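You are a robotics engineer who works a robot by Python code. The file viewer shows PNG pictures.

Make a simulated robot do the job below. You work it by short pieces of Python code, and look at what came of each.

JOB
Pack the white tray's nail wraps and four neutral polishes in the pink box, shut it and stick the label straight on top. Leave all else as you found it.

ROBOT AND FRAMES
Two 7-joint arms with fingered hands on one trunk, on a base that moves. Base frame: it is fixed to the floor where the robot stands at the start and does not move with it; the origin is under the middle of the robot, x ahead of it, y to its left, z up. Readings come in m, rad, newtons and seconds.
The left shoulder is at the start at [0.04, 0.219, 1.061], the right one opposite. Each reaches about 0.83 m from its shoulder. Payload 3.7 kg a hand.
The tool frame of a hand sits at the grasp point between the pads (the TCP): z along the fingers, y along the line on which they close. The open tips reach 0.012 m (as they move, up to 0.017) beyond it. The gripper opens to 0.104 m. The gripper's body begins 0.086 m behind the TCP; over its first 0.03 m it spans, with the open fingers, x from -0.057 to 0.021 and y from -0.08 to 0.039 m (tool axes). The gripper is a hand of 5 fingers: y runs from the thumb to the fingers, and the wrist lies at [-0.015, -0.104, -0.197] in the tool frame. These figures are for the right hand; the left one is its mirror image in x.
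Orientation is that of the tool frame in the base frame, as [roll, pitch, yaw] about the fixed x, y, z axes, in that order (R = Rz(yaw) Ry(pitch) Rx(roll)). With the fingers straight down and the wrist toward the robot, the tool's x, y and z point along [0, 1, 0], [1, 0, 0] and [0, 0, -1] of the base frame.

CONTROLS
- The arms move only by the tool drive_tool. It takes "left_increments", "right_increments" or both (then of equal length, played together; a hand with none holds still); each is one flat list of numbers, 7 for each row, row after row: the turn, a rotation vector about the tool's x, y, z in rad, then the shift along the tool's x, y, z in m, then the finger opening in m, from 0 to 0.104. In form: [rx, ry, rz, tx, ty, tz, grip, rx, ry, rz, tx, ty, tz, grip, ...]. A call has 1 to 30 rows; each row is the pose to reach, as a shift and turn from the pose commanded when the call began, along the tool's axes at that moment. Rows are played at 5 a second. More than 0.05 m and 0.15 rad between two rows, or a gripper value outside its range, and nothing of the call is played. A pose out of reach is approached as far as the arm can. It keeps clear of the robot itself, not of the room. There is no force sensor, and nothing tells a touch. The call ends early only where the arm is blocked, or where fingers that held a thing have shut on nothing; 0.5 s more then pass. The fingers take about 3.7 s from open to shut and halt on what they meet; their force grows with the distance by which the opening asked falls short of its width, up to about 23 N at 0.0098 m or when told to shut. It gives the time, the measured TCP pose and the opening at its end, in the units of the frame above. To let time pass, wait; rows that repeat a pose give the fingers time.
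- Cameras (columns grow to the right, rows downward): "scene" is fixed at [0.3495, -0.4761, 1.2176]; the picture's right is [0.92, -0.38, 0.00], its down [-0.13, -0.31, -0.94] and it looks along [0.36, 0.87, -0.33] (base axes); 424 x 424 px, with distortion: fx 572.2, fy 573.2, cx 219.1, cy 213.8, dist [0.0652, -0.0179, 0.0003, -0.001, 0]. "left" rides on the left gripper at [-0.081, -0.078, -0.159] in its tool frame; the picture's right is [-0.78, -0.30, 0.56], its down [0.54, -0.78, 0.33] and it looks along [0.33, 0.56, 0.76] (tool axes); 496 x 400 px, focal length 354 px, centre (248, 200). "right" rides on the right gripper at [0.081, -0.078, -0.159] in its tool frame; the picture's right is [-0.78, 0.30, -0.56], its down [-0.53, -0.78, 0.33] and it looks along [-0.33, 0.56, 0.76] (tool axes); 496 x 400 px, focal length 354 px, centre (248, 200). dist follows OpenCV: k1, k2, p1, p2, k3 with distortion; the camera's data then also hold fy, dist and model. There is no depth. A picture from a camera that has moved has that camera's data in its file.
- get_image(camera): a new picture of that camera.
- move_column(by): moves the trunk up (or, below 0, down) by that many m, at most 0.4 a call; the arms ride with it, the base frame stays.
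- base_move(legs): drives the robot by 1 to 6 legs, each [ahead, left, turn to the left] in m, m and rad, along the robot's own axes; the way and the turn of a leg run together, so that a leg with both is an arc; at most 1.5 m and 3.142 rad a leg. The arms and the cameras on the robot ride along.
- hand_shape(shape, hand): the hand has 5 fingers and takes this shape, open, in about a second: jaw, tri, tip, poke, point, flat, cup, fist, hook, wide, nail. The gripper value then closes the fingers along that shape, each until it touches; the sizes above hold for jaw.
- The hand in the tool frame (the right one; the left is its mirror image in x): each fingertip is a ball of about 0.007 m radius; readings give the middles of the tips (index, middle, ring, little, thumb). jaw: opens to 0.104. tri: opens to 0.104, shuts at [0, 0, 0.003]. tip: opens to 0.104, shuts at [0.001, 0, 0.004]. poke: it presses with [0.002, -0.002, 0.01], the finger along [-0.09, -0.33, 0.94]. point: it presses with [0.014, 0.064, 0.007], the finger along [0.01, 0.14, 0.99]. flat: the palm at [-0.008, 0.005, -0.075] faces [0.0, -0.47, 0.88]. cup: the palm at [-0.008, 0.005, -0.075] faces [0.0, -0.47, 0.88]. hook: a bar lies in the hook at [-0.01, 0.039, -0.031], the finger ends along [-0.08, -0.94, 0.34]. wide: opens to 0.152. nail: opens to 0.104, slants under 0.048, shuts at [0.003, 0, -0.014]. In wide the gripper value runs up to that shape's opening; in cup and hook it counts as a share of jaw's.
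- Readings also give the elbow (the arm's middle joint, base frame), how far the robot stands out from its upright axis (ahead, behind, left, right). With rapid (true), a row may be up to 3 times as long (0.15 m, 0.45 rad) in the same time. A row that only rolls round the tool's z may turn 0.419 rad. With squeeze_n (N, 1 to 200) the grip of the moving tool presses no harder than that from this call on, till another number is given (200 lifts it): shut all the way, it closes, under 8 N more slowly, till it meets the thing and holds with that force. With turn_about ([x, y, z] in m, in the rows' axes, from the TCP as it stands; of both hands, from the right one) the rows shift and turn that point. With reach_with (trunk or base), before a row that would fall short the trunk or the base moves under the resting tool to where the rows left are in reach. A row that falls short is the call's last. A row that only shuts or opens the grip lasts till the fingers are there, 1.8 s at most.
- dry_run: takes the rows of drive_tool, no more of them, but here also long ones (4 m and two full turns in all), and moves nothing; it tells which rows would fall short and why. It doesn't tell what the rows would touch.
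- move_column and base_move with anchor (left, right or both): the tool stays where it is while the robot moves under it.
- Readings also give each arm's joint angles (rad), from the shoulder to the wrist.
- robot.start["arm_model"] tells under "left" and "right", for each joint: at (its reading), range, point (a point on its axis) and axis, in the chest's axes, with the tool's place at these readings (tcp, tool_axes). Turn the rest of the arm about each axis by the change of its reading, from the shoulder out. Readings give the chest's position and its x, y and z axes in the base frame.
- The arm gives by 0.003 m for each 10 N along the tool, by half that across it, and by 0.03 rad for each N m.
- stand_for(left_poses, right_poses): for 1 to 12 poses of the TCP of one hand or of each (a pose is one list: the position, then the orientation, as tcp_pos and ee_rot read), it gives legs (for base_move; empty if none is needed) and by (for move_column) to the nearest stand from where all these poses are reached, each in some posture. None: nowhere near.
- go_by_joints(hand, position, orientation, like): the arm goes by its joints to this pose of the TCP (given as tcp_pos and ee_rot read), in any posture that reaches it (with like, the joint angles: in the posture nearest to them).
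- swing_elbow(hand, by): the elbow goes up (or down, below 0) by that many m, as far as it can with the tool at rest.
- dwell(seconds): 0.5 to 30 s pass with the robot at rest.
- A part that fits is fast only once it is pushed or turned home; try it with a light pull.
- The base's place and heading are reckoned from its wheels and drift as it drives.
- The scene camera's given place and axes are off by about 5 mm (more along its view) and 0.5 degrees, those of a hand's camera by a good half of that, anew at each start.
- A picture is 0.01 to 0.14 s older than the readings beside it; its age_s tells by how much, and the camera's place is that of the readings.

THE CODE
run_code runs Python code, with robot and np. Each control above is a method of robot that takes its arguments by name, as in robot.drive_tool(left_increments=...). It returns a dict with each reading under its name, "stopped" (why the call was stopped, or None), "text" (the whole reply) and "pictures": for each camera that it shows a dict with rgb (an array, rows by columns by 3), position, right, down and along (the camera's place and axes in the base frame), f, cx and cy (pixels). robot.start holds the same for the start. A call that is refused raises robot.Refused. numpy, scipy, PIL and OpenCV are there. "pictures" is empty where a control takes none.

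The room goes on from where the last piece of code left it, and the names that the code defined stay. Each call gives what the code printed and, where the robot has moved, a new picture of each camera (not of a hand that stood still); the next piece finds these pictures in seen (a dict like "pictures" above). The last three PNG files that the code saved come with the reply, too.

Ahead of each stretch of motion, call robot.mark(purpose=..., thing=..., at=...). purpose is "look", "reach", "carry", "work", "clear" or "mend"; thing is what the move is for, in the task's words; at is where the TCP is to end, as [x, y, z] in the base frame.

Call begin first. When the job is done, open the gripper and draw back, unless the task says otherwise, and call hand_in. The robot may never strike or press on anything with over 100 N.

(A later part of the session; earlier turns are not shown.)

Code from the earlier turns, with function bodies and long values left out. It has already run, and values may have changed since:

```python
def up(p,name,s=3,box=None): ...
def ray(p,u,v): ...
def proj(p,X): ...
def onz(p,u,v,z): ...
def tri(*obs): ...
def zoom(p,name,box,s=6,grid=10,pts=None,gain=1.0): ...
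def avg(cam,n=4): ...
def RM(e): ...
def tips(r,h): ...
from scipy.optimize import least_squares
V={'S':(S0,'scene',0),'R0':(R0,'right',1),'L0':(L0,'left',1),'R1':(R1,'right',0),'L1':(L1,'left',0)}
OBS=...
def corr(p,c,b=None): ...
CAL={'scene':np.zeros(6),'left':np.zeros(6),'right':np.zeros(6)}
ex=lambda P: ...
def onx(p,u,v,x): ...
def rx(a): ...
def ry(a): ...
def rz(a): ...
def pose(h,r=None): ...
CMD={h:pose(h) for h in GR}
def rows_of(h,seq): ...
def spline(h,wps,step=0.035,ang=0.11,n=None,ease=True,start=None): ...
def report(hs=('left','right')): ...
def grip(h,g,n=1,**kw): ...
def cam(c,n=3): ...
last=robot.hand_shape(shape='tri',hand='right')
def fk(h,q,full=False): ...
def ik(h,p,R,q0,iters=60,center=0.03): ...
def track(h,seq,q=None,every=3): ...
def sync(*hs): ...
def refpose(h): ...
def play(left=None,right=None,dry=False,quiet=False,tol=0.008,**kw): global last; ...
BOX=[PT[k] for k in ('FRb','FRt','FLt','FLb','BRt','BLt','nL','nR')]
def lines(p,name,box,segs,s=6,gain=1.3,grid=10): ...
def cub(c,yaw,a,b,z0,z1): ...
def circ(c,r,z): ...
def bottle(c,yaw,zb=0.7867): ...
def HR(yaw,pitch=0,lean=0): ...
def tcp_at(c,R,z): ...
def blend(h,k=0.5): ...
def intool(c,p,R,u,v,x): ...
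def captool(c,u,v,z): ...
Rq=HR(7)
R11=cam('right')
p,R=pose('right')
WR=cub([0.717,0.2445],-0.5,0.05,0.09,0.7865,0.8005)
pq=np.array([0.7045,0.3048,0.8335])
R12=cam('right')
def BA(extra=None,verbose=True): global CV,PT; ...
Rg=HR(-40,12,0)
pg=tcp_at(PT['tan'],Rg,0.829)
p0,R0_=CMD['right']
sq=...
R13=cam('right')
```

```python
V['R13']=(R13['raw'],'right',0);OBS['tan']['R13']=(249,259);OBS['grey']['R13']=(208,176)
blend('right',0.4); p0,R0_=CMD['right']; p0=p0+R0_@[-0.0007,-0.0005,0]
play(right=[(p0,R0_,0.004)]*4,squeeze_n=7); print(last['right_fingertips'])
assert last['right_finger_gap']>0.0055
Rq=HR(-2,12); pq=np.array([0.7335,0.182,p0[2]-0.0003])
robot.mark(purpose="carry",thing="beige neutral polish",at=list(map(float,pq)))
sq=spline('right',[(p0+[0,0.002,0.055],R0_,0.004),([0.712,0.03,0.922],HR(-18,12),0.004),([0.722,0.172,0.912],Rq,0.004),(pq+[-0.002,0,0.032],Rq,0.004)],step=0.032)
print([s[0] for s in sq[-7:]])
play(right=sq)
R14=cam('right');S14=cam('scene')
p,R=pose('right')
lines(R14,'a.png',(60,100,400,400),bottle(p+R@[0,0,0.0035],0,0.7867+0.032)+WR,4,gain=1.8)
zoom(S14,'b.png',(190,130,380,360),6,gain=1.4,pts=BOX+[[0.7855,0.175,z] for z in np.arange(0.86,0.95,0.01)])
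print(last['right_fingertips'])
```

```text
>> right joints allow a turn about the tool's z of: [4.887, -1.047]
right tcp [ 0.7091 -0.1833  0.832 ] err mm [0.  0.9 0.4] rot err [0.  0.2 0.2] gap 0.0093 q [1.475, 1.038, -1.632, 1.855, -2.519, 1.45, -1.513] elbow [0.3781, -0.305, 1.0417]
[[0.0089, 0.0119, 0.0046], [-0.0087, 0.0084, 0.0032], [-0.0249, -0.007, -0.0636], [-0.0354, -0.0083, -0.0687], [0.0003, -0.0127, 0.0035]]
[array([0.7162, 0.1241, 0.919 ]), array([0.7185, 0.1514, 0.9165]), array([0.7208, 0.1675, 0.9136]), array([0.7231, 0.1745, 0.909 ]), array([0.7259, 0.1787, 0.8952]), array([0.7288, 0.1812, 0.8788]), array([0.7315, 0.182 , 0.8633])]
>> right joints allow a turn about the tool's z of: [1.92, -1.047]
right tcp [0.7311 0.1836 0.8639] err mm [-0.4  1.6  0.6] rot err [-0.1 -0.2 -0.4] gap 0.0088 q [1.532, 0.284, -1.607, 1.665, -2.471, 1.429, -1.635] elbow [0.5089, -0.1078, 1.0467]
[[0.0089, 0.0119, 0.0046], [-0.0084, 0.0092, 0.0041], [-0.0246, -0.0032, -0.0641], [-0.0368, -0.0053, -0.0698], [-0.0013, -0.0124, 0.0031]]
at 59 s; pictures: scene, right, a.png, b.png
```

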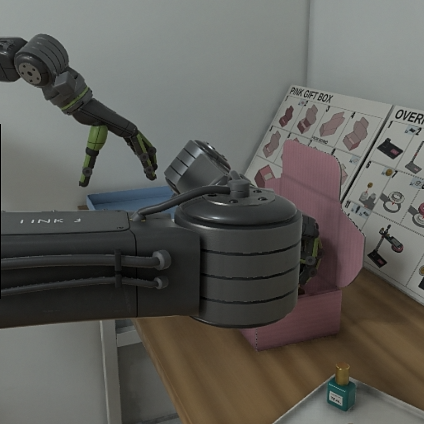

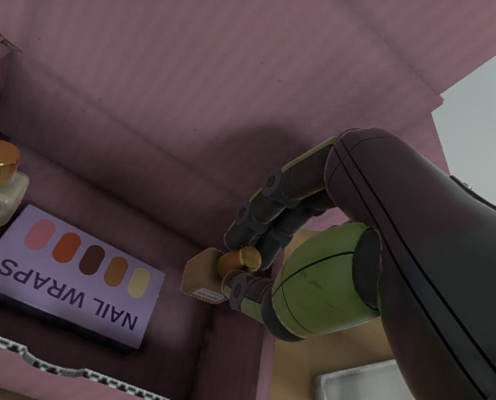

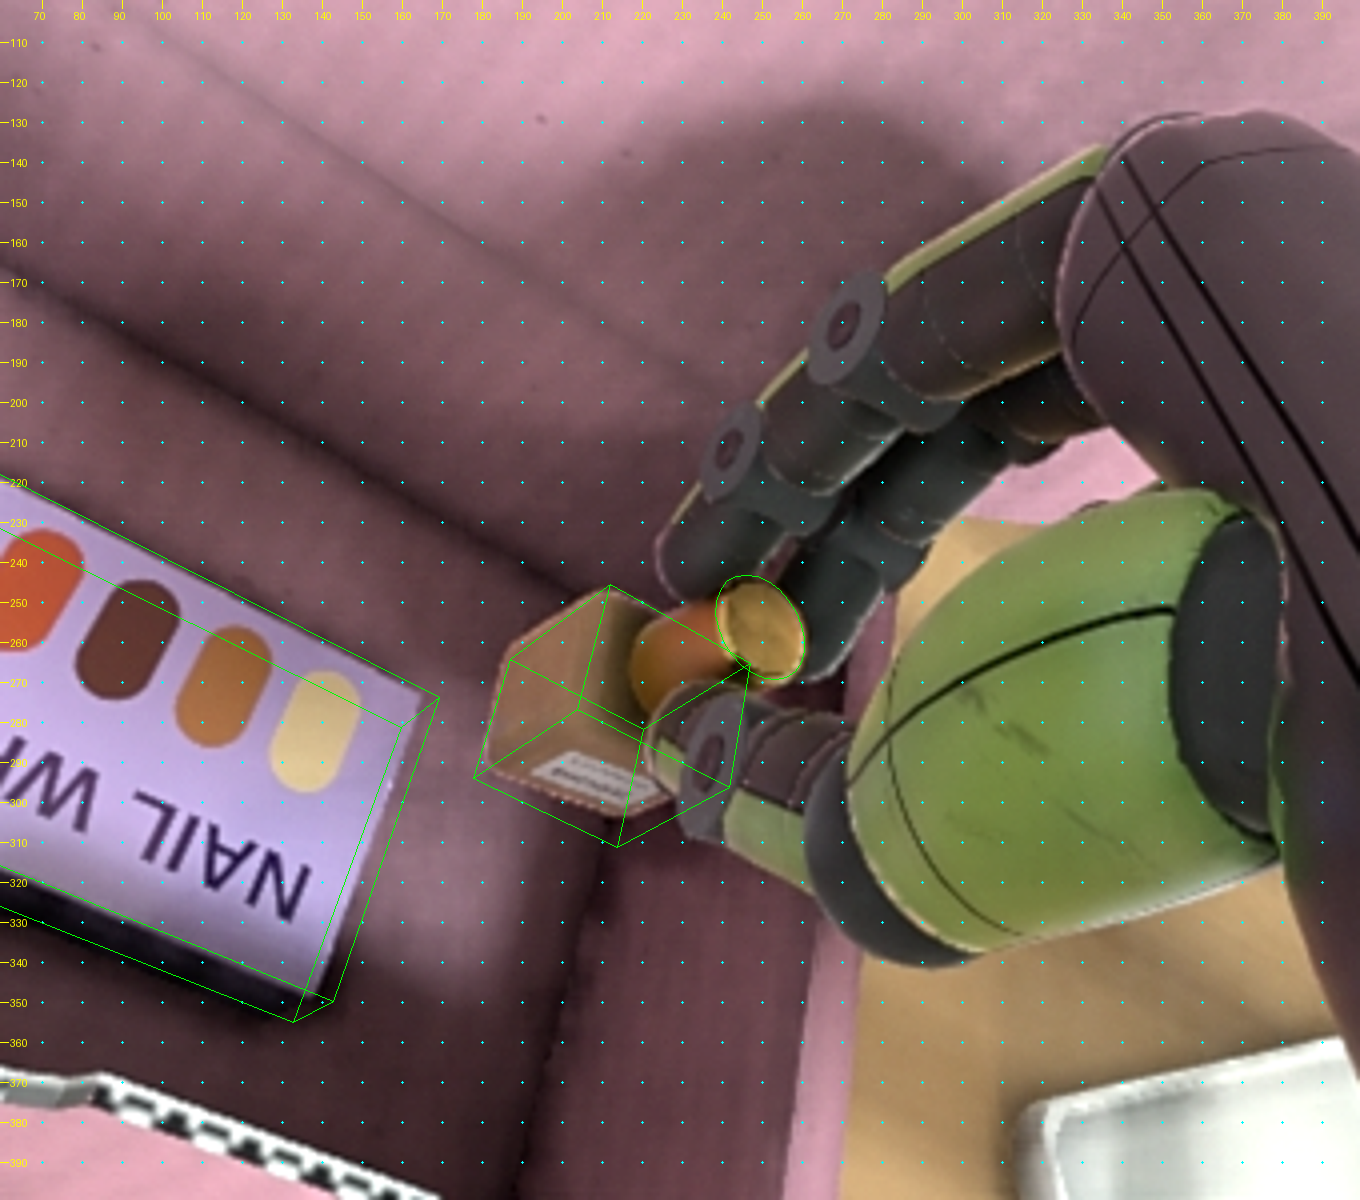

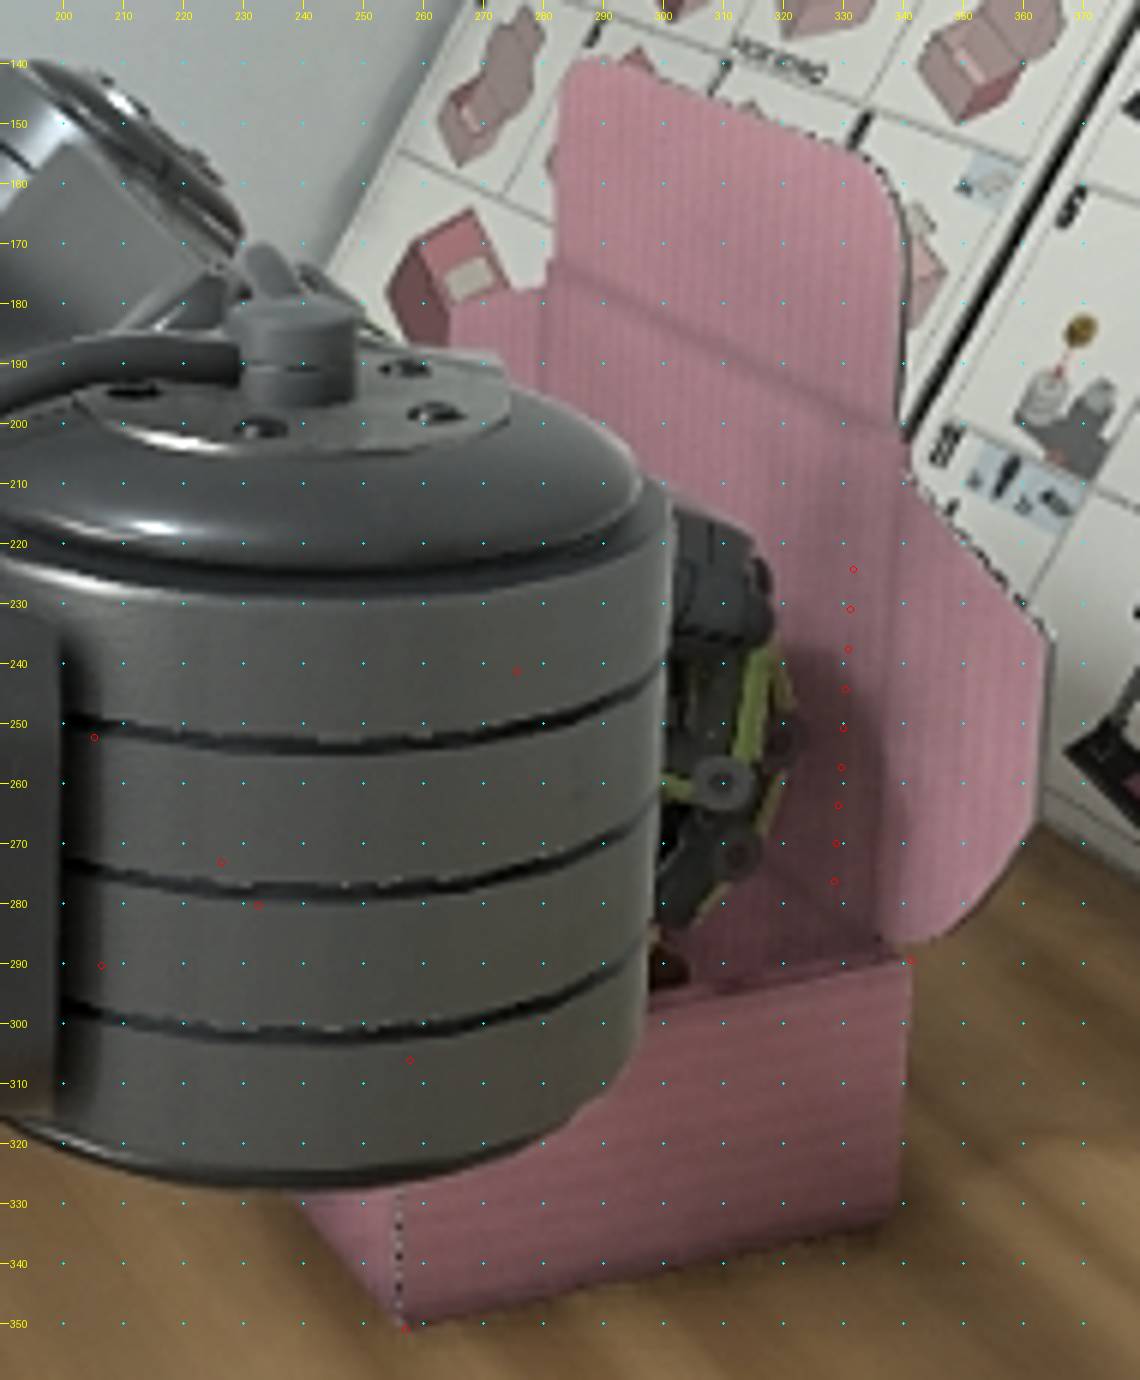

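```python
pq=pq+[0.001,0.0005,0]
play(right=spline('right',[(pq,Rq,0.004)],step=0.012),tol=0.004)
robot.mark(purpose="clear",thing="beige neutral polish",at=list(map(float,pq+[0,0,0.04])))
play(right=[(pq+[-0.001,0,0],Rq,0.021)]*3)
R15=cam('right')
lines(R15,'b.png',(60,100,400,400),bottle([0.736,0.184],0)+WR,3,gain=1.8)
BA(ex); print(PT['grey'])
blend('right',0.5)
Rg=HR(10,0,0); pg=tcp_at(PT['grey'],Rg,0.8305)
p0,R0_=CMD['right']
sq=spline('right',[(p0+[-0.002,0,0.04],R0_,0.021),([0.725,0.06,0.89],HR(2,8,0),0.03),(pg+[-0.001,0.006,0.04],Rg,0.034),(pg,Rg,0.034)],step=0.032)
track('right',sq,every=6)
robot.mark(purpose="reach",thing="grey neutral polish",at=list(map(float,pg)))
play(right=sq,tol=0.005)
R16=cam('right')
lines(R16,'a.png',(100,120,400,400),bottle(PT['grey'],-72),4)
```

```text
>> right joints allow a turn about the tool's z of: [1.745, -1.047]
right tcp [0.7346 0.1839 0.8304] err mm [ 0.1  1.4 -0.9] rot err [-0.2 -0.2 -0.5] gap 0.0088 q [1.484, 0.276, -1.648, 1.634, -2.527, 1.384, -1.606] elbow [0.5083, -0.1062, 1.0312]
>> right joints allow a turn about the tool's z of: [1.745, -1.047]
right tcp [0.7316 0.1839 0.8308] err mm [-1.9  1.4 -0.5] rot err [-0.2 -0.2 -0.5] gap 0.0214 q [1.482, 0.278, -1.648, 1.641, -2.529, 1.389, -1.602] elbow [0.5064, -0.1079, 1.0343]
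cost 28.32295070608844 {'scene': array([-0.0024, -0.0006,  0.0113,  0.0095, -0.0013,  0.0041]), 'left': array([-0.0007, -0.0007,  0.0019, -0.0037,  0.0018, -0.0033]), 'right': array([-0.0006,  0.0007,  0.0002, -0.0015, -0.0003,  0.0024])} base [-0.002  -0.0002  0.0014]
[ 0.7631 -0.1786  0.8359]
0 [ 1.57  0.27 -1.7   1.64 -2.45  1.37 -1.58] 0.0 elbow [ 0.51 -0.11  1.06] wrist [0.59 0.17 1.02]
6 [ 1.78  0.64 -1.81  1.84 -2.21  1.15 -1.78] 0.0 elbow [ 0.46 -0.22  1.11] wrist [0.59 0.04 1.07]
12 [ 1.73  1.02 -1.76  1.47 -1.71  0.9  -2.77] 0.0 elbow [ 0.38 -0.3   1.09] wrist [ 0.65 -0.19  1.07]
16 [ 1.62  1.02 -1.74  1.4  -1.69  0.82 -2.86] 0.0 elbow [ 0.38 -0.3   1.07] wrist [ 0.66 -0.21  1.03]
>> right joints allow a turn about the tool's z of: [2.269, 0.0]
right tcp [ 0.7638 -0.178   0.8336] err mm [ 1.7  0.8 -0.4] rot err [ 0.2 -0.   0.2] gap 0.0335 q [1.473, 1.018, -1.518, 1.398, -1.77, 0.899, -2.882] elbow [0.3809, -0.3002, 1.0417]
at 66 s; pictures: scene, right, b.png, a.png
```

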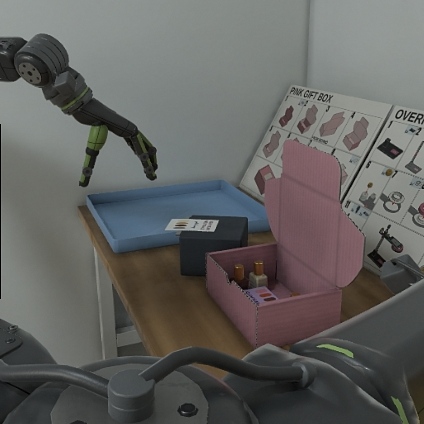

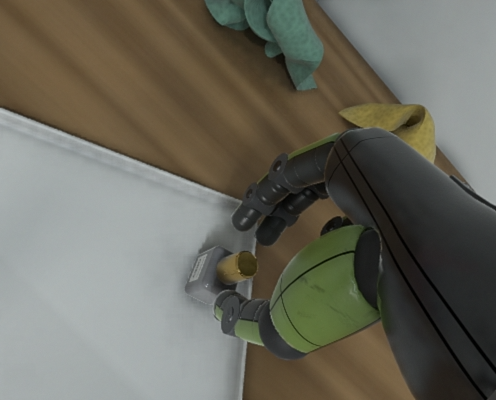

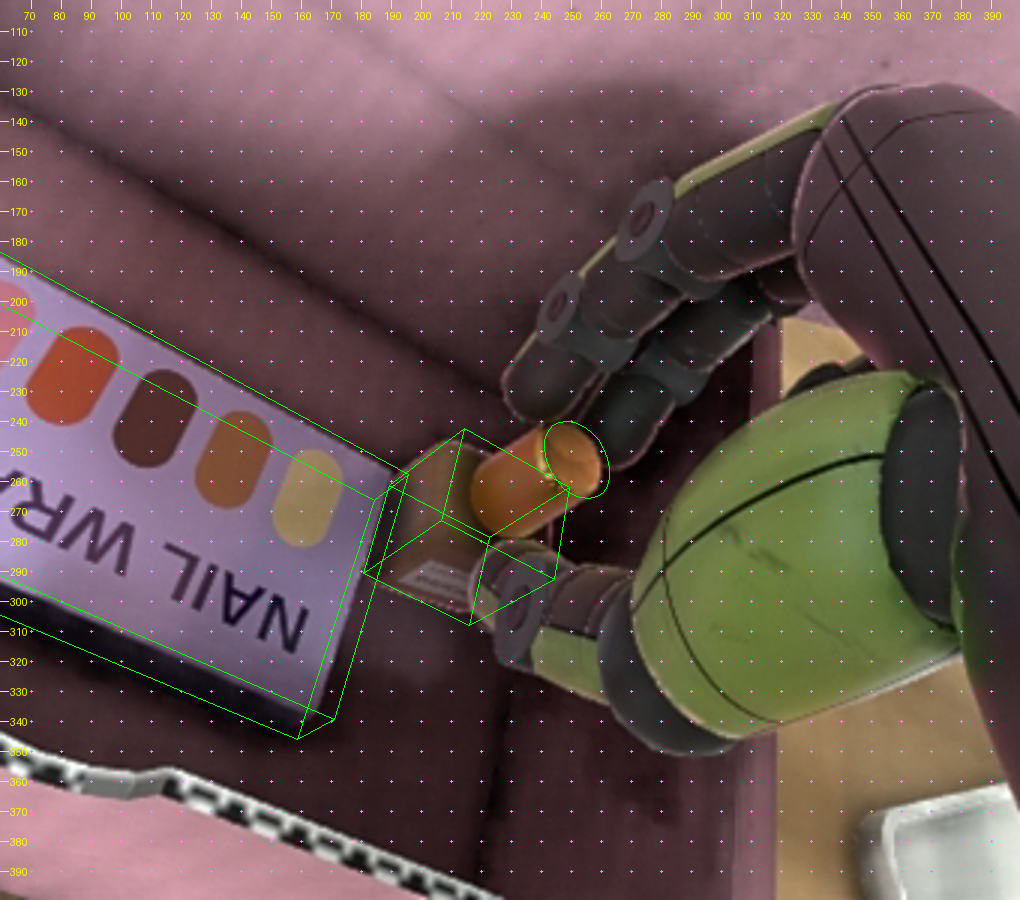

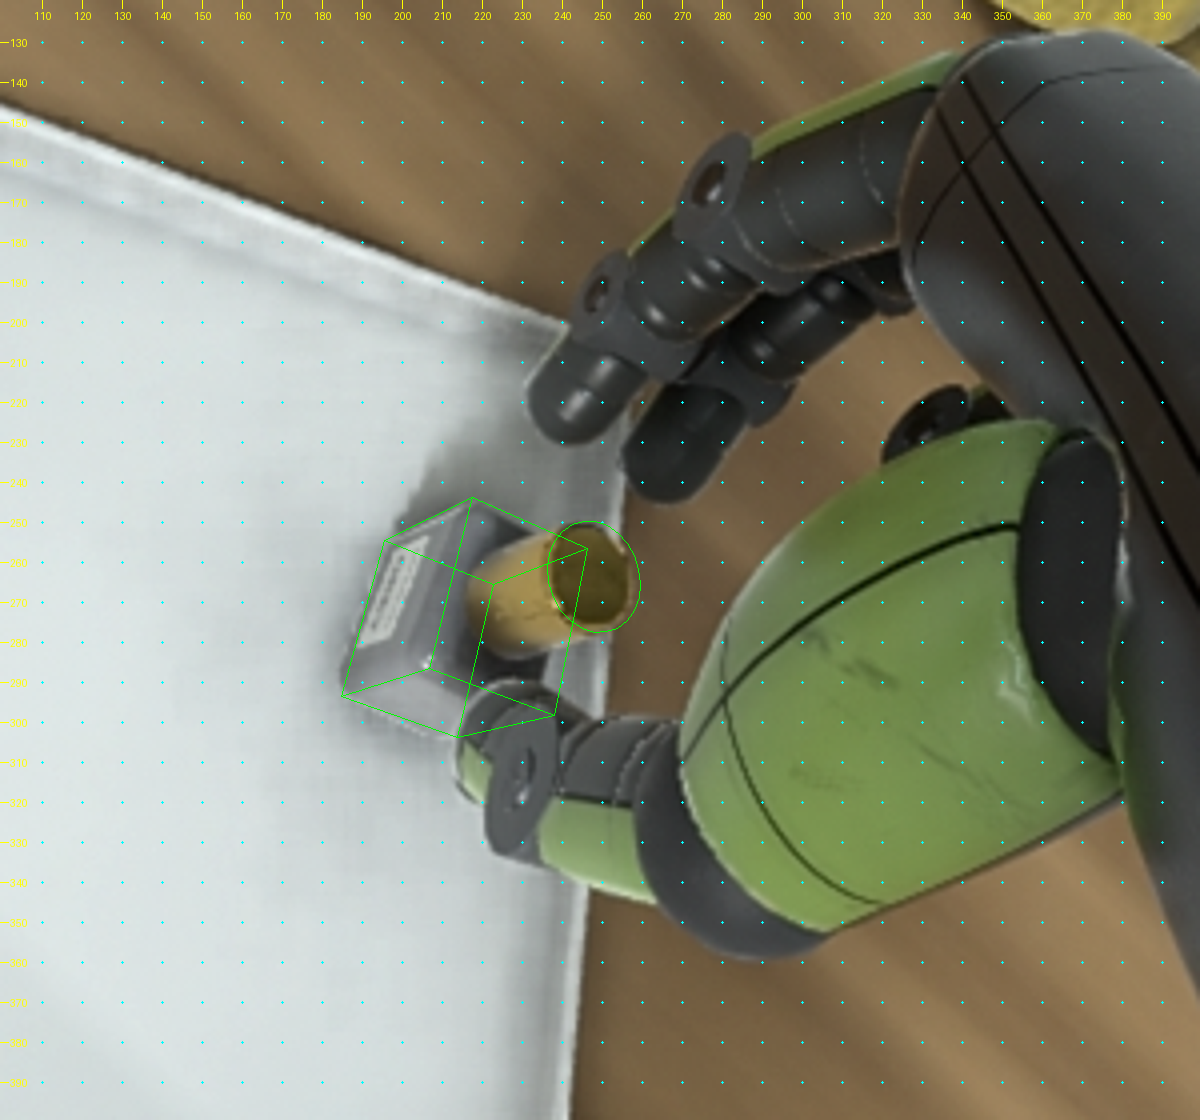

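```python
blend('right',0.5); p0,R0_=CMD['right']; c=captool(R16,247,263.5,-0.003); print(c)
p0=p0+R0_@np.clip([c[0],c[1]+0.0005,0],-0.002,0.002)
play(right=[(p0,R0_,0.004)]*4,squeeze_n=7); print(last['right_fingertips'])
assert last['right_finger_gap']>0.0055
Rq=HR(-7,0); pq=np.array([0.7035,0.1855,p0[2]-0.0003])
robot.mark(purpose="carry",thing="grey neutral polish",at=list(map(float,pq)))
sq=spline('right',[(p0+[-0.002,0.004,0.05],R0_,0.004),([0.722,0.03,0.924],HR(0),0.004),([0.704,0.175,0.914],Rq,0.004),(pq+[0,0,0.032],Rq,0.004)],step=0.032)
play(right=sq)
R17=cam('right')
p,R=pose('right')
lines(R17,'a.png',(60,100,400,400),bottle(p+R@[0,-0.001,0.0035],90,0.7867+0.032)+WR+bottle([0.735,0.1845],0),4,gain=1.8)
print(last['right_fingertips'])
```

```text
[-0.     -0.0009 -0.003 ]
>> right joints allow a turn about the tool's z of: [2.269, 0.0]
right tcp [ 0.7637 -0.1782  0.8337] err mm [ 1.1  0.3 -0.1] rot err [ 0.1 -0.  -0. ] gap 0.0085 q [1.473, 1.019, -1.518, 1.398, -1.77, 0.899, -2.882] elbow [0.3809, -0.3002, 1.0417]
[[0.01, 0.0091, 0.0039], [-0.0092, 0.0085, 0.0035], [-0.0251, -0.0073, -0.0615], [-0.0354, -0.0084, -0.0685], [0.0004, -0.0145, 0.0032]]
>> right joints allow a turn about the tool's z of: [1.571, -1.047]
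right tcp [0.7047 0.1854 0.8669] err mm [ 1.2 -0.1  1.4] rot err [-0.1 -0.1 -0. ] gap 0.0092 q [1.632, 0.246, -1.634, 1.593, -2.161, 1.468, -1.625] elbow [0.514, -0.1, 1.0811]
[[0.01, 0.0091, 0.0039], [-0.0092, 0.0085, 0.0035], [-0.025, -0.004, -0.065], [-0.0375, -0.0045, -0.0695], [0.0001, -0.0142, 0.0025]]
at 73 s; pictures: scene, right, a.png
```

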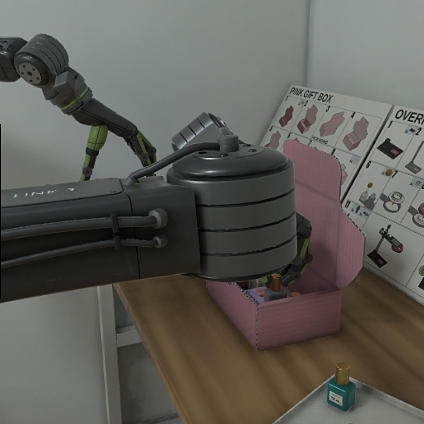

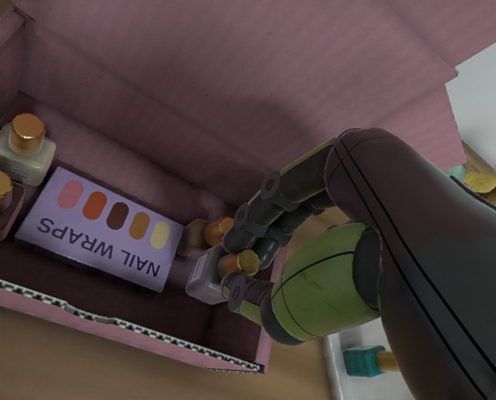

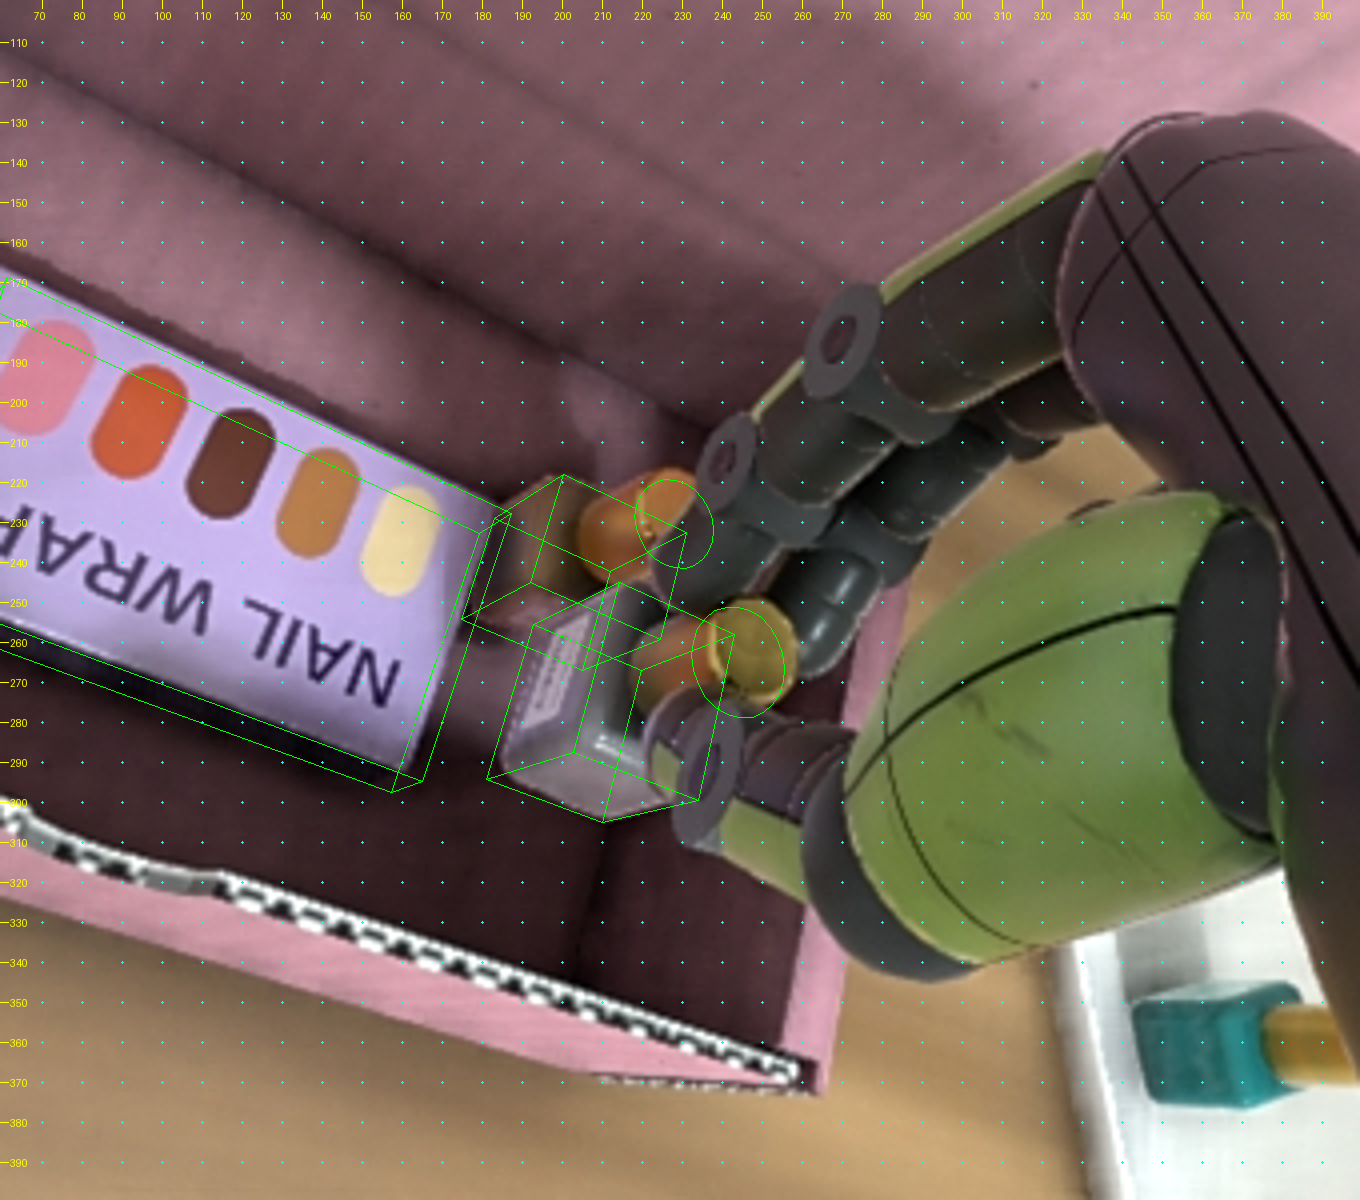

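```python
pq=pq+[0.0008,0.0005,-0.0005]
play(right=spline('right',[(pq,Rq,0.004)],step=0.012),tol=0.004)
robot.mark(purpose="clear",thing="grey neutral polish",at=list(map(float,pq+[0,0,0.04])))
play(right=[(pq+[-0.0005,0,0],Rq,0.019)]*3)
R18=cam('right')
zoom(R18,'a.png',(0,60,400,400),3,gain=1.8,grid=0)
```

```text
>> right joints allow a turn about the tool's z of: [1.571, -1.047]
right tcp [0.705  0.1854 0.8344] err mm [ 0.7 -0.6  1.4] rot err [-0.1 -0.1 -0. ] gap 0.0092 q [1.58, 0.241, -1.674, 1.587, -2.215, 1.428, -1.59] elbow [0.514, -0.0966, 1.065]
>> right joints allow a turn about the tool's z of: [1.571, -1.047]
right tcp [0.7048 0.1856 0.8343] err mm [ 1.  -0.4  1.3] rot err [-0.1 -0.1 -0. ] gap 0.0165 q [1.58, 0.239, -1.674, 1.588, -2.215, 1.428, -1.59] elbow [0.5141, -0.0956, 1.0624]
at 75 s; pictures: scene, right, a.png
```

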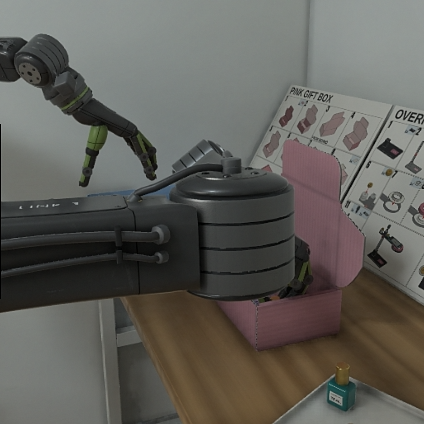

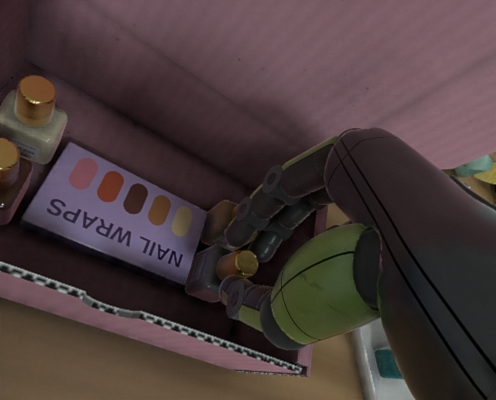

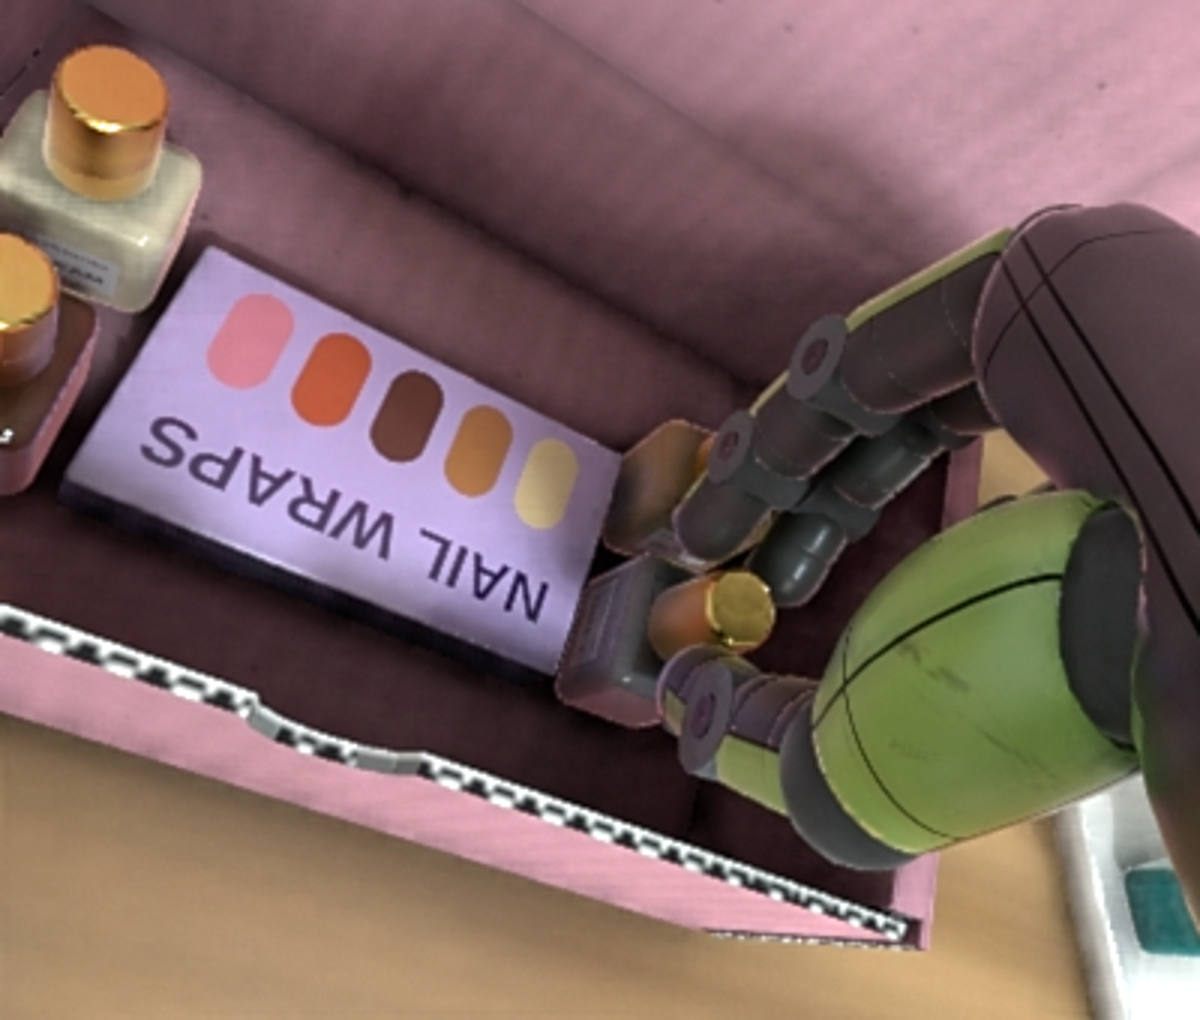

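```python
sync('left')
H=np.array([0.787,0,0.851]); LL=0.125
def el(a): a=np.radians(a); return np.array([-np.cos(a),0,np.sin(a)])
def nl(a): a=np.radians(a); return np.array([np.sin(a),0,np.cos(a)])
def tuckpose(th,psi,pitch,gap,s,y=0.265,lean=-15,cmd=None):
    F=H+[0,y,0]+LL*el(th)+s*el(th-psi)+0.0085*nl(th-psi); R=HR(-0.5,pitch,lean)
    return (F-R@[0,gap/2+0.007,0.004],R,gap if cmd is None else cmd)
for lean in (0,-15,-30):
    Rt=HR(-0.5,20,lean); pt=H+[0,0.265,LL+0.043]-Rt@[0,0,0.0035]
    sqL=spline('left',[(pt+[-0.06,0.04,0.05],Rt,0.05),(pt+[-0.003,0,0.04],Rt,0.04),(pt,Rt,0.036)])
    fold=[tuckpose(96,ps,ps-6,0.003,0.043,lean=lean,cmd=0) for ps in np.linspace(26,66,6)]+[tuckpose(96,66+59*t,60+5*t,0.003+0.03*t,0.043-0.006*t,lean=lean) for t in np.linspace(0,1,9)[1:]]
    print(lean); track('left',sqL+fold,every=5); play(left=sqL+fold,dry=True)
```

```text
0
0 [-0.15  1.89  0.37  2.28  1.44 -1.08  0.93] 0.0 elbow [0.24 0.7  1.17] wrist [0.45 0.5  1.16]
5 [-0.42  2.32  0.75  2.1   1.46 -0.96  1.22] 0.0 elbow [0.31 0.62 1.26] wrist [0.5  0.4  1.22]
10 [-1.01  2.54  1.29  1.62  1.12 -1.12  1.28] 0.0658 elbow [0.43 0.56 1.2 ] wrist [0.62 0.33 1.22]
15 [-1.11  2.54  1.23  1.78  0.78 -1.11  1.55] 0.048 elbow [0.45 0.56 1.18] wrist [0.6  0.31 1.14]
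20 [-1.12  2.54  0.91  2.05 -0.09 -1.53  2.16] 0.0981 elbow [0.45 0.56 1.17] wrist [0.54 0.32 1.03]
25 [-1.12  2.54  0.81  2.07 -0.2  -1.67  2.26] 0.1486 elbow [0.45 0.57 1.17] wrist [0.54 0.34 1.01]
27 [-1.12  2.54  0.78  2.06 -0.24 -1.72  2.3 ] 0.172 elbow [0.45 0.57 1.17] wrist [0.54 0.34 1.  ]
28 rows: left hand would fall short: row 11, 12, 13, 14, 15, 16, 17, 18, 19, 20, 21, 22, 23, 24, 25, 26, 27, 28 (row 11: joint 2 at its end (1 is at the shoulder); short by 0.029 m and 0.0 rad; another posture of the arm reaches the last pose; with reach_with the robot looks for a place from which the rows are in reach)
left fingertips at the last pose, as now bent (base frame): [[0.777, 0.257, 0.998], [0.778, 0.274, 0.999], [0.775, 0.291, 1.001], [0.757, 0.306, 1.007], [0.727, 0.264, 0.892]]
-15
0 [-0.14  1.88  0.37  2.28  1.45 -1.08  0.92] 0.0 elbow [0.23 0.7  1.16] wrist [0.46 0.5  1.16]
5 [-0.4   2.23  0.7   2.1   1.52 -0.84  1.17] 0.0 elbow [0.29 0.64 1.25] wrist [0.5  0.43 1.22]
10 [-0.9   2.54  1.09  1.65  1.25 -0.76  1.37] 0.0149 elbow [0.42 0.56 1.22] wrist [0.62 0.35 1.21]
15 [-0.99  2.53  1.03  1.81  0.75 -0.74  1.77] 0.0 elbow [0.43 0.57 1.2 ] wrist [0.6  0.33 1.13]
20 [-1.12  2.54  0.79  2.04 -0.32 -1.27  2.43] 0.0247 elbow [0.45 0.57 1.17] wrist [0.55 0.34 1.  ]
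25 [-1.12  2.54  0.7   2.04 -0.43 -1.42  2.52] 0.0823 elbow [0.45 0.57 1.17] wrist [0.54 0.36 0.98]
27 [-1.12  2.54  0.67  2.02 -0.47 -1.47  2.55] 0.1085 elbow [0.45 0.57 1.16] wrist [0.55 0.37 0.97]
28 rows: left hand would fall short: row 22, 23, 24, 25, 26, 27, 28 (row 22: joint 1, 2 at its end (1 is at the shoulder); short by 0.003 m and 0.0 rad; another posture of the arm reaches the last pose; with reach_with the robot looks for a place from which the rows are in reach)
left fingertips at the last pose, as now bent (base frame): [[0.775, 0.258, 0.999], [0.781, 0.274, 0.998], [0.782, 0.291, 0.998], [0.768, 0.311, 1.002], [0.727, 0.264, 0.892]]
-30
0 [-0.13  1.86  0.37  2.28  1.45 -1.08  0.91] 0.0 elbow [0.23 0.7  1.16] wrist [0.46 0.51 1.16]
5 [-0.39  2.15  0.66  2.08  1.6  -0.73  1.09] 0.0 elbow [0.29 0.65 1.23] wrist [0.5  0.46 1.21]
10 [-0.85  2.5   0.92  1.66  1.34 -0.4   1.43] 0.0 elbow [0.41 0.57 1.23] wrist [0.62 0.38 1.18]
15 [-1.05  2.42  1.02  1.79  0.59 -0.46  1.95] 0.0 elbow [0.42 0.59 1.18] wrist [0.61 0.38 1.11]
20 [-1.12  2.49  0.7   1.97 -0.64 -1.06  2.79] 0.0067 elbow [0.44 0.58 1.16] wrist [0.56 0.38 0.98]
25 [-1.12  2.54  0.58  1.95 -0.72 -1.25  2.87] 0.0463 elbow [0.45 0.57 1.16] wrist [0.56 0.39 0.96]
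27 [-1.12  2.54  0.55  1.92 -0.75 -1.31  2.89] 0.0751 elbow [0.45 0.57 1.16] wrist [0.57 0.4  0.95]
28 rows: left hand would fall short: row 26, 27, 28 (row 26: joint 1, 2 at its end (1 is at the shoulder); short by 0.007 m and 0.017 rad; another posture of the arm reaches the last pose; with reach_with the robot looks for a place from which the rows are in reach)
left fingertips at the last pose, as now bent (base frame): [[0.774, 0.258, 0.999], [0.783, 0.273, 0.996], [0.788, 0.289, 0.995], [0.779, 0.312, 0.996], [0.727, 0.265, 0.892]]
at 75 s; pictures: scene
```

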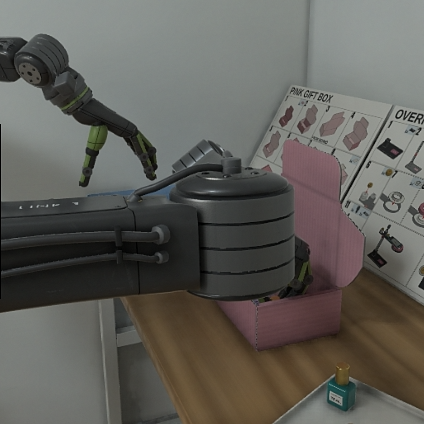

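```python
YC={'right':0.157,'left':0.332}
def wingpose(h,th,phi,yaw,pitch,lean,gap=0.07,r=0.043,hh=0.074,off=0.0):
    sg=-1 if h=='right' else 1; f=np.radians(phi); ey=np.array([0,sg,0.])
    e=np.cos(f)*ey-np.sin(f)*nl(th); n=np.cos(f)*nl(th)+np.sin(f)*ey
    F=H+[0,YC[h],0]+hh*el(th)+r*e+(0.0085+off)*n; R=HR(-sg*yaw,pitch,-sg*lean)
    return (F-R@[0,gap/2+0.007,0.004],R,gap)
p0,R0_=CMD['right']
for lean,pitch,y0,y1 in [(60,0,-15,30),(45,0,-15,30),(45,15,-25,20),(60,20,-25,25),(75,0,-15,20),(35,0,-10,30)]:
    w0=wingpose('right',92,0,y0,pitch,lean,off=0.006)
    sqR=spline('right',[(p0+[0,0,0.04],R0_,0.019),(w0[0]+[-0.02,-0.05,0],w0[1],0.07),w0])
    sw=[wingpose('right',92,120*t,y0+(y1-y0)*t,pitch,lean) for t in np.linspace(0,1,12)]
    print(lean,pitch,y0,y1); q=track('right',sqR,every=100); track('right',sw,q,every=4); play(right=sqR+sw,dry=True)
```

```text
60 0 -15 30
0 [ 1.63  0.23 -1.7   1.59 -2.16  1.42 -1.59] 0.0 elbow [ 0.51 -0.1   1.08] wrist [0.6  0.18 1.05]
14 [ 1.26  0.78 -1.31  1.77 -2.39  0.61 -1.24] 0.0 elbow [ 0.43 -0.25  0.99] wrist [ 0.62 -0.02  1.01]
0 [ 1.23  0.79 -1.28  1.8  -2.4   0.63 -1.24] 0.0 elbow [ 0.43 -0.25  0.99] wrist [ 0.61 -0.02  1.01]
4 [ 1.37  0.87 -1.45  1.73 -1.64  0.4  -1.98] 0.0 elbow [ 0.42 -0.27  1.02] wrist [ 0.62 -0.07  1.01]
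8 [ 1.19  0.76 -1.15  1.55 -1.18  0.71 -2.64] 0.0 elbow [ 0.43 -0.25  0.98] wrist [ 0.66 -0.07  1.01]
11 [ 1.11  0.54 -0.9   1.28 -1.18  1.06 -2.88] 0.0 elbow [ 0.46 -0.19  0.95] wrist [ 0.71 -0.06  1.01]
27 rows: every row is in reach
right fingertips at the last pose, as now bent (base frame): [[0.721, 0.16, 0.934], [0.726, 0.152, 0.919], [0.745, 0.085, 0.939], [0.749, 0.076, 0.931], [0.699, 0.14, 0.928]]
45 0 -15 30
0 [ 1.63  0.23 -1.7   1.59 -2.16  1.42 -1.59] 0.0 elbow [ 0.51 -0.1   1.08] wrist [0.6  0.18 1.05]
11 [ 1.52  0.72 -1.52  1.74 -2.23  0.8  -1.33] 0.0 elbow [ 0.45 -0.24  1.05] wrist [0.62 0.   1.06]
0 [ 1.51  0.73 -1.51  1.77 -2.24  0.81 -1.32] 0.0 elbow [ 0.45 -0.24  1.05] wrist [0.62 0.   1.06]
4 [ 1.53  0.82 -1.54  1.75 -1.81  0.63 -1.85] 0.0 elbow [ 0.43 -0.26  1.05] wrist [ 0.62 -0.04  1.06]
8 [ 1.45  0.76 -1.41  1.61 -1.36  0.72 -2.47] 0.0 elbow [ 0.44 -0.25  1.04] wrist [ 0.65 -0.04  1.06]
11 [ 1.33  0.61 -1.19  1.38 -1.24  0.96 -2.81] 0.0 elbow [ 0.47 -0.21  1.01] wrist [ 0.7  -0.03  1.06]
24 rows: every row is in reach
right fingertips at the last pose, as now bent (base frame): [[0.72, 0.162, 0.933], [0.727, 0.151, 0.92], [0.742, 0.09, 0.958], [0.747, 0.079, 0.953], [0.699, 0.14, 0.928]]
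45 15 -25 20
0 [ 1.63  0.23 -1.7   1.59 -2.16  1.42 -1.59] 0.0 elbow [ 0.51 -0.1   1.08] wrist [0.6  0.18 1.05]
12 [ 1.45  0.66 -1.58  1.88 -2.82  1.03 -0.93] 0.0 elbow [ 0.46 -0.22  1.03] wrist [0.58 0.05 1.01]
0 [ 1.46  0.66 -1.59  1.9  -2.82  1.05 -0.91] 0.0 elbow [ 0.46 -0.22  1.03] wrist [0.57 0.05 1.01]
4 [ 1.36  0.82 -1.46  1.96 -2.65  0.73 -1.25] 0.0 elbow [ 0.43 -0.26  1.01] wrist [ 0.57 -0.    1.02]
8 [ 1.39  0.85 -1.49  1.87 -2.19  0.44 -1.77] 0.0 elbow [ 0.42 -0.27  1.02] wrist [ 0.59 -0.03  1.02]
11 [ 1.47  0.78 -1.58  1.68 -1.37  0.35 -2.61] 0.0 elbow [ 0.44 -0.25  1.04] wrist [ 0.64 -0.03  1.02]
25 rows: every row is in reach
right fingertips at the last pose, as now bent (base frame): [[0.719, 0.167, 0.925], [0.726, 0.156, 0.913], [0.722, 0.09, 0.945], [0.727, 0.079, 0.94], [0.696, 0.15, 0.913]]
60 20 -25 25
0 [ 1.63  0.23 -1.7   1.59 -2.16  1.42 -1.59] 0.0 elbow [ 0.51 -0.1   1.08] wrist [0.6  0.18 1.05]
15 [ 0.44  0.1  -0.29  1.88 -2.83  0.87 -2.12] 0.0381 elbow [ 0.35 -0.07  0.78] wrist [0.57 0.02 0.96]
0 [ 0.41  0.04 -0.24  1.9  -2.83  0.89 -2.19] 0.0367 elbow [ 0.35 -0.05  0.78] wrist [0.57 0.02 0.96]
4 [ 0.49  0.43 -0.38  1.89 -2.34  0.74 -2.29] 0.0 elbow [ 0.36 -0.17  0.81] wrist [ 0.58 -0.04  0.96]
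8 [ 0.72  0.65 -0.67  1.71 -1.6   0.59 -2.74] 0.0 elbow [ 0.39 -0.22  0.88] wrist [ 0.62 -0.06  0.96]
11 [ 0.74  0.39 -0.43  1.45 -1.47  1.01 -2.97] 0.039 elbow [ 0.41 -0.15  0.85] wrist [ 0.67 -0.06  0.96]
28 rows: right hand would fall short: row 16, 17, 28 (row 16: joint 5 at its end (1 is at the shoulder); short by 0.014 m and 0.0 rad; another posture of the arm reaches the last pose; with reach_with the robot looks for a place from which the rows are in reach)
right fingertips at the last pose, as now bent (base frame): [[0.72, 0.162, 0.924], [0.728, 0.156, 0.909], [0.736, 0.085, 0.923], [0.742, 0.076, 0.915], [0.7, 0.146, 0.908]]
75 0 -15 20
0 [ 1.63  0.23 -1.7   1.59 -2.16  1.42 -1.59] 0.0 elbow [ 0.51 -0.1   1.08] wrist [0.6  0.18 1.05]
17 [ 0.85  0.7  -0.9   1.75 -2.42  0.47 -1.38] 0.0 elbow [ 0.4  -0.23  0.9 ] wrist [ 0.61 -0.04  0.96]
0 [ 0.81  0.69 -0.84  1.78 -2.42  0.5  -1.41] 0.0 elbow [ 0.39 -0.23  0.9 ] wrist [ 0.61 -0.04  0.96]
4 [ 1.01  0.85 -1.12  1.75 -1.67  0.29 -1.99] 0.0 elbow [ 0.39 -0.27  0.95] wrist [ 0.61 -0.07  0.96]
8 [ 0.89  0.73 -0.89  1.62 -1.24  0.58 -2.55] 0.0 elbow [ 0.4  -0.24  0.92] wrist [ 0.64 -0.08  0.96]
11 [ 0.87  0.54 -0.71  1.43 -1.23  0.88 -2.72] 0.0 elbow [ 0.42 -0.19  0.89] wrist [ 0.68 -0.07  0.96]
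30 rows: every row is in reach
right fingertips at the last pose, as now bent (base frame): [[0.721, 0.163, 0.935], [0.722, 0.159, 0.918], [0.731, 0.086, 0.92], [0.732, 0.078, 0.91], [0.695, 0.149, 0.927]]
35 0 -10 30
0 [ 1.63  0.23 -1.7   1.59 -2.16  1.42 -1.59] 0.0 elbow [ 0.51 -0.1   1.08] wrist [0.6  0.18 1.05]
10 [ 1.61  0.67 -1.56  1.67 -2.05  0.88 -1.58] 0.0 elbow [ 0.46 -0.22  1.07] wrist [0.64 0.01 1.08]
0 [ 1.61  0.68 -1.56  1.69 -2.06  0.89 -1.56] 0.0 elbow [ 0.46 -0.22  1.07] wrist [0.63 0.01 1.08]
4 [ 1.59  0.76 -1.54  1.71 -1.79  0.79 -1.96] 0.0 elbow [ 0.44 -0.25  1.07] wrist [ 0.63 -0.02  1.08]
8 [ 1.54  0.72 -1.46  1.62 -1.5   0.81 -2.41] 0.0 elbow [ 0.45 -0.24  1.06] wrist [ 0.65 -0.02  1.08]
11 [ 1.46  0.61 -1.32  1.44 -1.35  0.95 -2.73] 0.0 elbow [ 0.47 -0.21  1.04] wrist [ 0.69 -0.01  1.08]
23 rows: every row is in reach
right fingertips at the last pose, as now bent (base frame): [[0.72, 0.162, 0.932], [0.727, 0.15, 0.921], [0.739, 0.096, 0.969], [0.744, 0.084, 0.966], [0.699, 0.141, 0.928]]
at 75 s; pictures: scene
```

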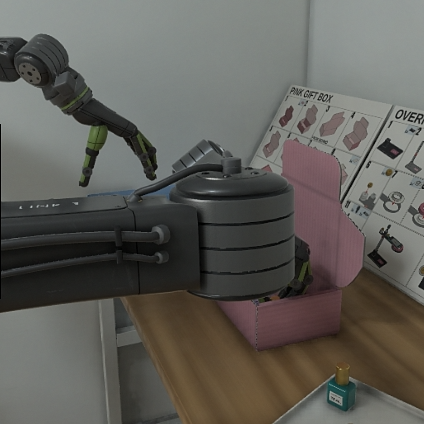

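```python
def swing(h,q,dz):
    q=np.array(q,float); P0_,Rt0,pts,_=fk(h,q,True); z1=pts[3][2]+dz
    for k in range(400):
        P,Rt,pts,axs=fk(h,q,True)
        if abs(pts[3][2]-z1)<0.004: break
        J=np.vstack([np.cross(axs,P-pts).T,axs.T]); nv=np.linalg.svd(J)[2][-1]
        d=fk(h,q+1e-3*nv,True)[2][3][2]-pts[3][2]; q=q+0.02*nv*np.sign(d*(z1-pts[3][2])); q,_=ik(h,P0_,Rt0,q,2)
    return q
for dz in (-0.17,-0.22):
  qs=swing('left',last['left_joint angles'],dz); print(dz,qs)
  for lean in (-10,-25):
    Rt=HR(-0.5,20,lean); pt=H+[0,0.265,LL+0.043]-Rt@[0,0,0.0035]
    sqL=spline('left',[(pt+[-0.06,0.04,0.05],Rt,0.05),(pt+[-0.003,0,0.04],Rt,0.04),(pt,Rt,0.036)])
    fold=[tuckpose(96,ps,ps-6,0.003,0.043,lean=lean,cmd=0) for ps in np.linspace(26,66,6)]+[tuckpose(96,66+59*t,60+5*t,0.003+0.03*t,0.043-0.006*t,lean=lean) for t in np.linspace(0,1,9)[1:]]
    print(lean); track('left',sqL+fold,qs,every=5)
```

```text
-0.17 [-1.1219  1.6735  1.4689  2.2921  1.3486 -1.3567  0.8498]
-10
0 [-0.86  1.71  1.21  2.28  1.37 -1.32  0.88] 0.0 elbow [0.25 0.71 1.1 ] wrist [0.46 0.5  1.16]
5 [-0.6   2.16  0.98  2.1   1.43 -1.04  1.17] 0.0 elbow [0.32 0.65 1.21] wrist [0.5  0.42 1.22]
10 [-0.94  2.54  1.17  1.64  1.21 -0.88  1.34] 0.0285 elbow [0.43 0.56 1.22] wrist [0.62 0.34 1.21]
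15 [-1.03  2.54  1.1   1.8   0.77 -0.87  1.69] 0.0108 elbow [0.44 0.56 1.2 ] wrist [0.6  0.32 1.14]
20 [-1.12  2.54  0.84  2.05 -0.23 -1.35  2.33] 0.0468 elbow [0.45 0.56 1.17] wrist [0.54 0.33 1.01]
25 [-1.12  2.54  0.74  2.05 -0.35 -1.5   2.42] 0.1019 elbow [0.45 0.57 1.17] wrist [0.54 0.35 0.99]
27 [-1.12  2.54  0.7   2.04 -0.39 -1.55  2.45] 0.1271 elbow [0.45 0.57 1.17] wrist [0.54 0.36 0.98]
-25
0 [-0.86  1.71  1.21  2.28  1.38 -1.31  0.88] 0.0 elbow [0.25 0.71 1.1 ] wrist [0.46 0.51 1.16]
5 [-0.6   2.07  0.96  2.09  1.49 -0.93  1.11] 0.0 elbow [0.31 0.67 1.19] wrist [0.5  0.45 1.21]
10 [-0.87  2.51  0.99  1.66  1.31 -0.53  1.41] 0.0 elbow [0.41 0.57 1.23] wrist [0.62 0.37 1.19]
15 [-1.01  2.46  1.    1.8   0.65 -0.54  1.9 ] 0.0 elbow [0.42 0.58 1.19] wrist [0.61 0.37 1.12]
20 [-1.12  2.51  0.72  2.   -0.52 -1.12  2.66] 0.0049 elbow [0.45 0.57 1.16] wrist [0.56 0.37 0.99]
25 [-1.12  2.54  0.61  1.98 -0.62 -1.3   2.74] 0.0539 elbow [0.45 0.57 1.16] wrist [0.56 0.38 0.96]
27 [-1.12  2.54  0.59  1.96 -0.65 -1.35  2.76] 0.0821 elbow [0.45 0.57 1.16] wrist [0.56 0.39 0.96]
-0.22 [-1.1219  1.6735  1.4689  2.2921  1.3486 -1.3567  0.8498]
-10
0 [-0.86  1.71  1.21  2.28  1.37 -1.32  0.88] 0.0 elbow [0.25 0.71 1.1 ] wrist [0.46 0.5  1.16]
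5 [-0.6   2.16  0.98  2.1   1.43 -1.04  1.17] 0.0 elbow [0.32 0.65 1.21] wrist [0.5  0.42 1.22]
10 [-0.94  2.54  1.17  1.64  1.21 -0.88  1.34] 0.0285 elbow [0.43 0.56 1.22] wrist [0.62 0.34 1.21]
15 [-1.03  2.54  1.1   1.8   0.77 -0.87  1.69] 0.0108 elbow [0.44 0.56 1.2 ] wrist [0.6  0.32 1.14]
20 [-1.12  2.54  0.84  2.05 -0.23 -1.35  2.33] 0.0468 elbow [0.45 0.56 1.17] wrist [0.54 0.33 1.01]
25 [-1.12  2.54  0.74  2.05 -0.35 -1.5   2.42] 0.1019 elbow [0.45 0.57 1.17] wrist [0.54 0.35 0.99]
27 [-1.12  2.54  0.7   2.04 -0.39 -1.55  2.45] 0.1271 elbow [0.45 0.57 1.17] wrist [0.54 0.36 0.98]
-25
0 [-0.86  1.71  1.21  2.28  1.38 -1.31  0.88] 0.0 elbow [0.25 0.71 1.1 ] wrist [0.46 0.51 1.16]
5 [-0.6   2.07  0.96  2.09  1.49 -0.93  1.11] 0.0 elbow [0.31 0.67 1.19] wrist [0.5  0.45 1.21]
10 [-0.87  2.51  0.99  1.66  1.31 -0.53  1.41] 0.0 elbow [0.41 0.57 1.23] wrist [0.62 0.37 1.19]
15 [-1.01  2.46  1.    1.8   0.65 -0.54  1.9 ] 0.0 elbow [0.42 0.58 1.19] wrist [0.61 0.37 1.12]
20 [-1.12  2.51  0.72  2.   -0.52 -1.12  2.66] 0.0049 elbow [0.45 0.57 1.16] wrist [0.56 0.37 0.99]
25 [-1.12  2.54  0.61  1.98 -0.62 -1.3   2.74] 0.0539 elbow [0.45 0.57 1.16] wrist [0.56 0.38 0.96]
27 [-1.12  2.54  0.59  1.96 -0.65 -1.35  2.76] 0.0821 elbow [0.45 0.57 1.16] wrist [0.56 0.39 0.96]
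at 75 s; pictures: none, as the robot has not moved
```

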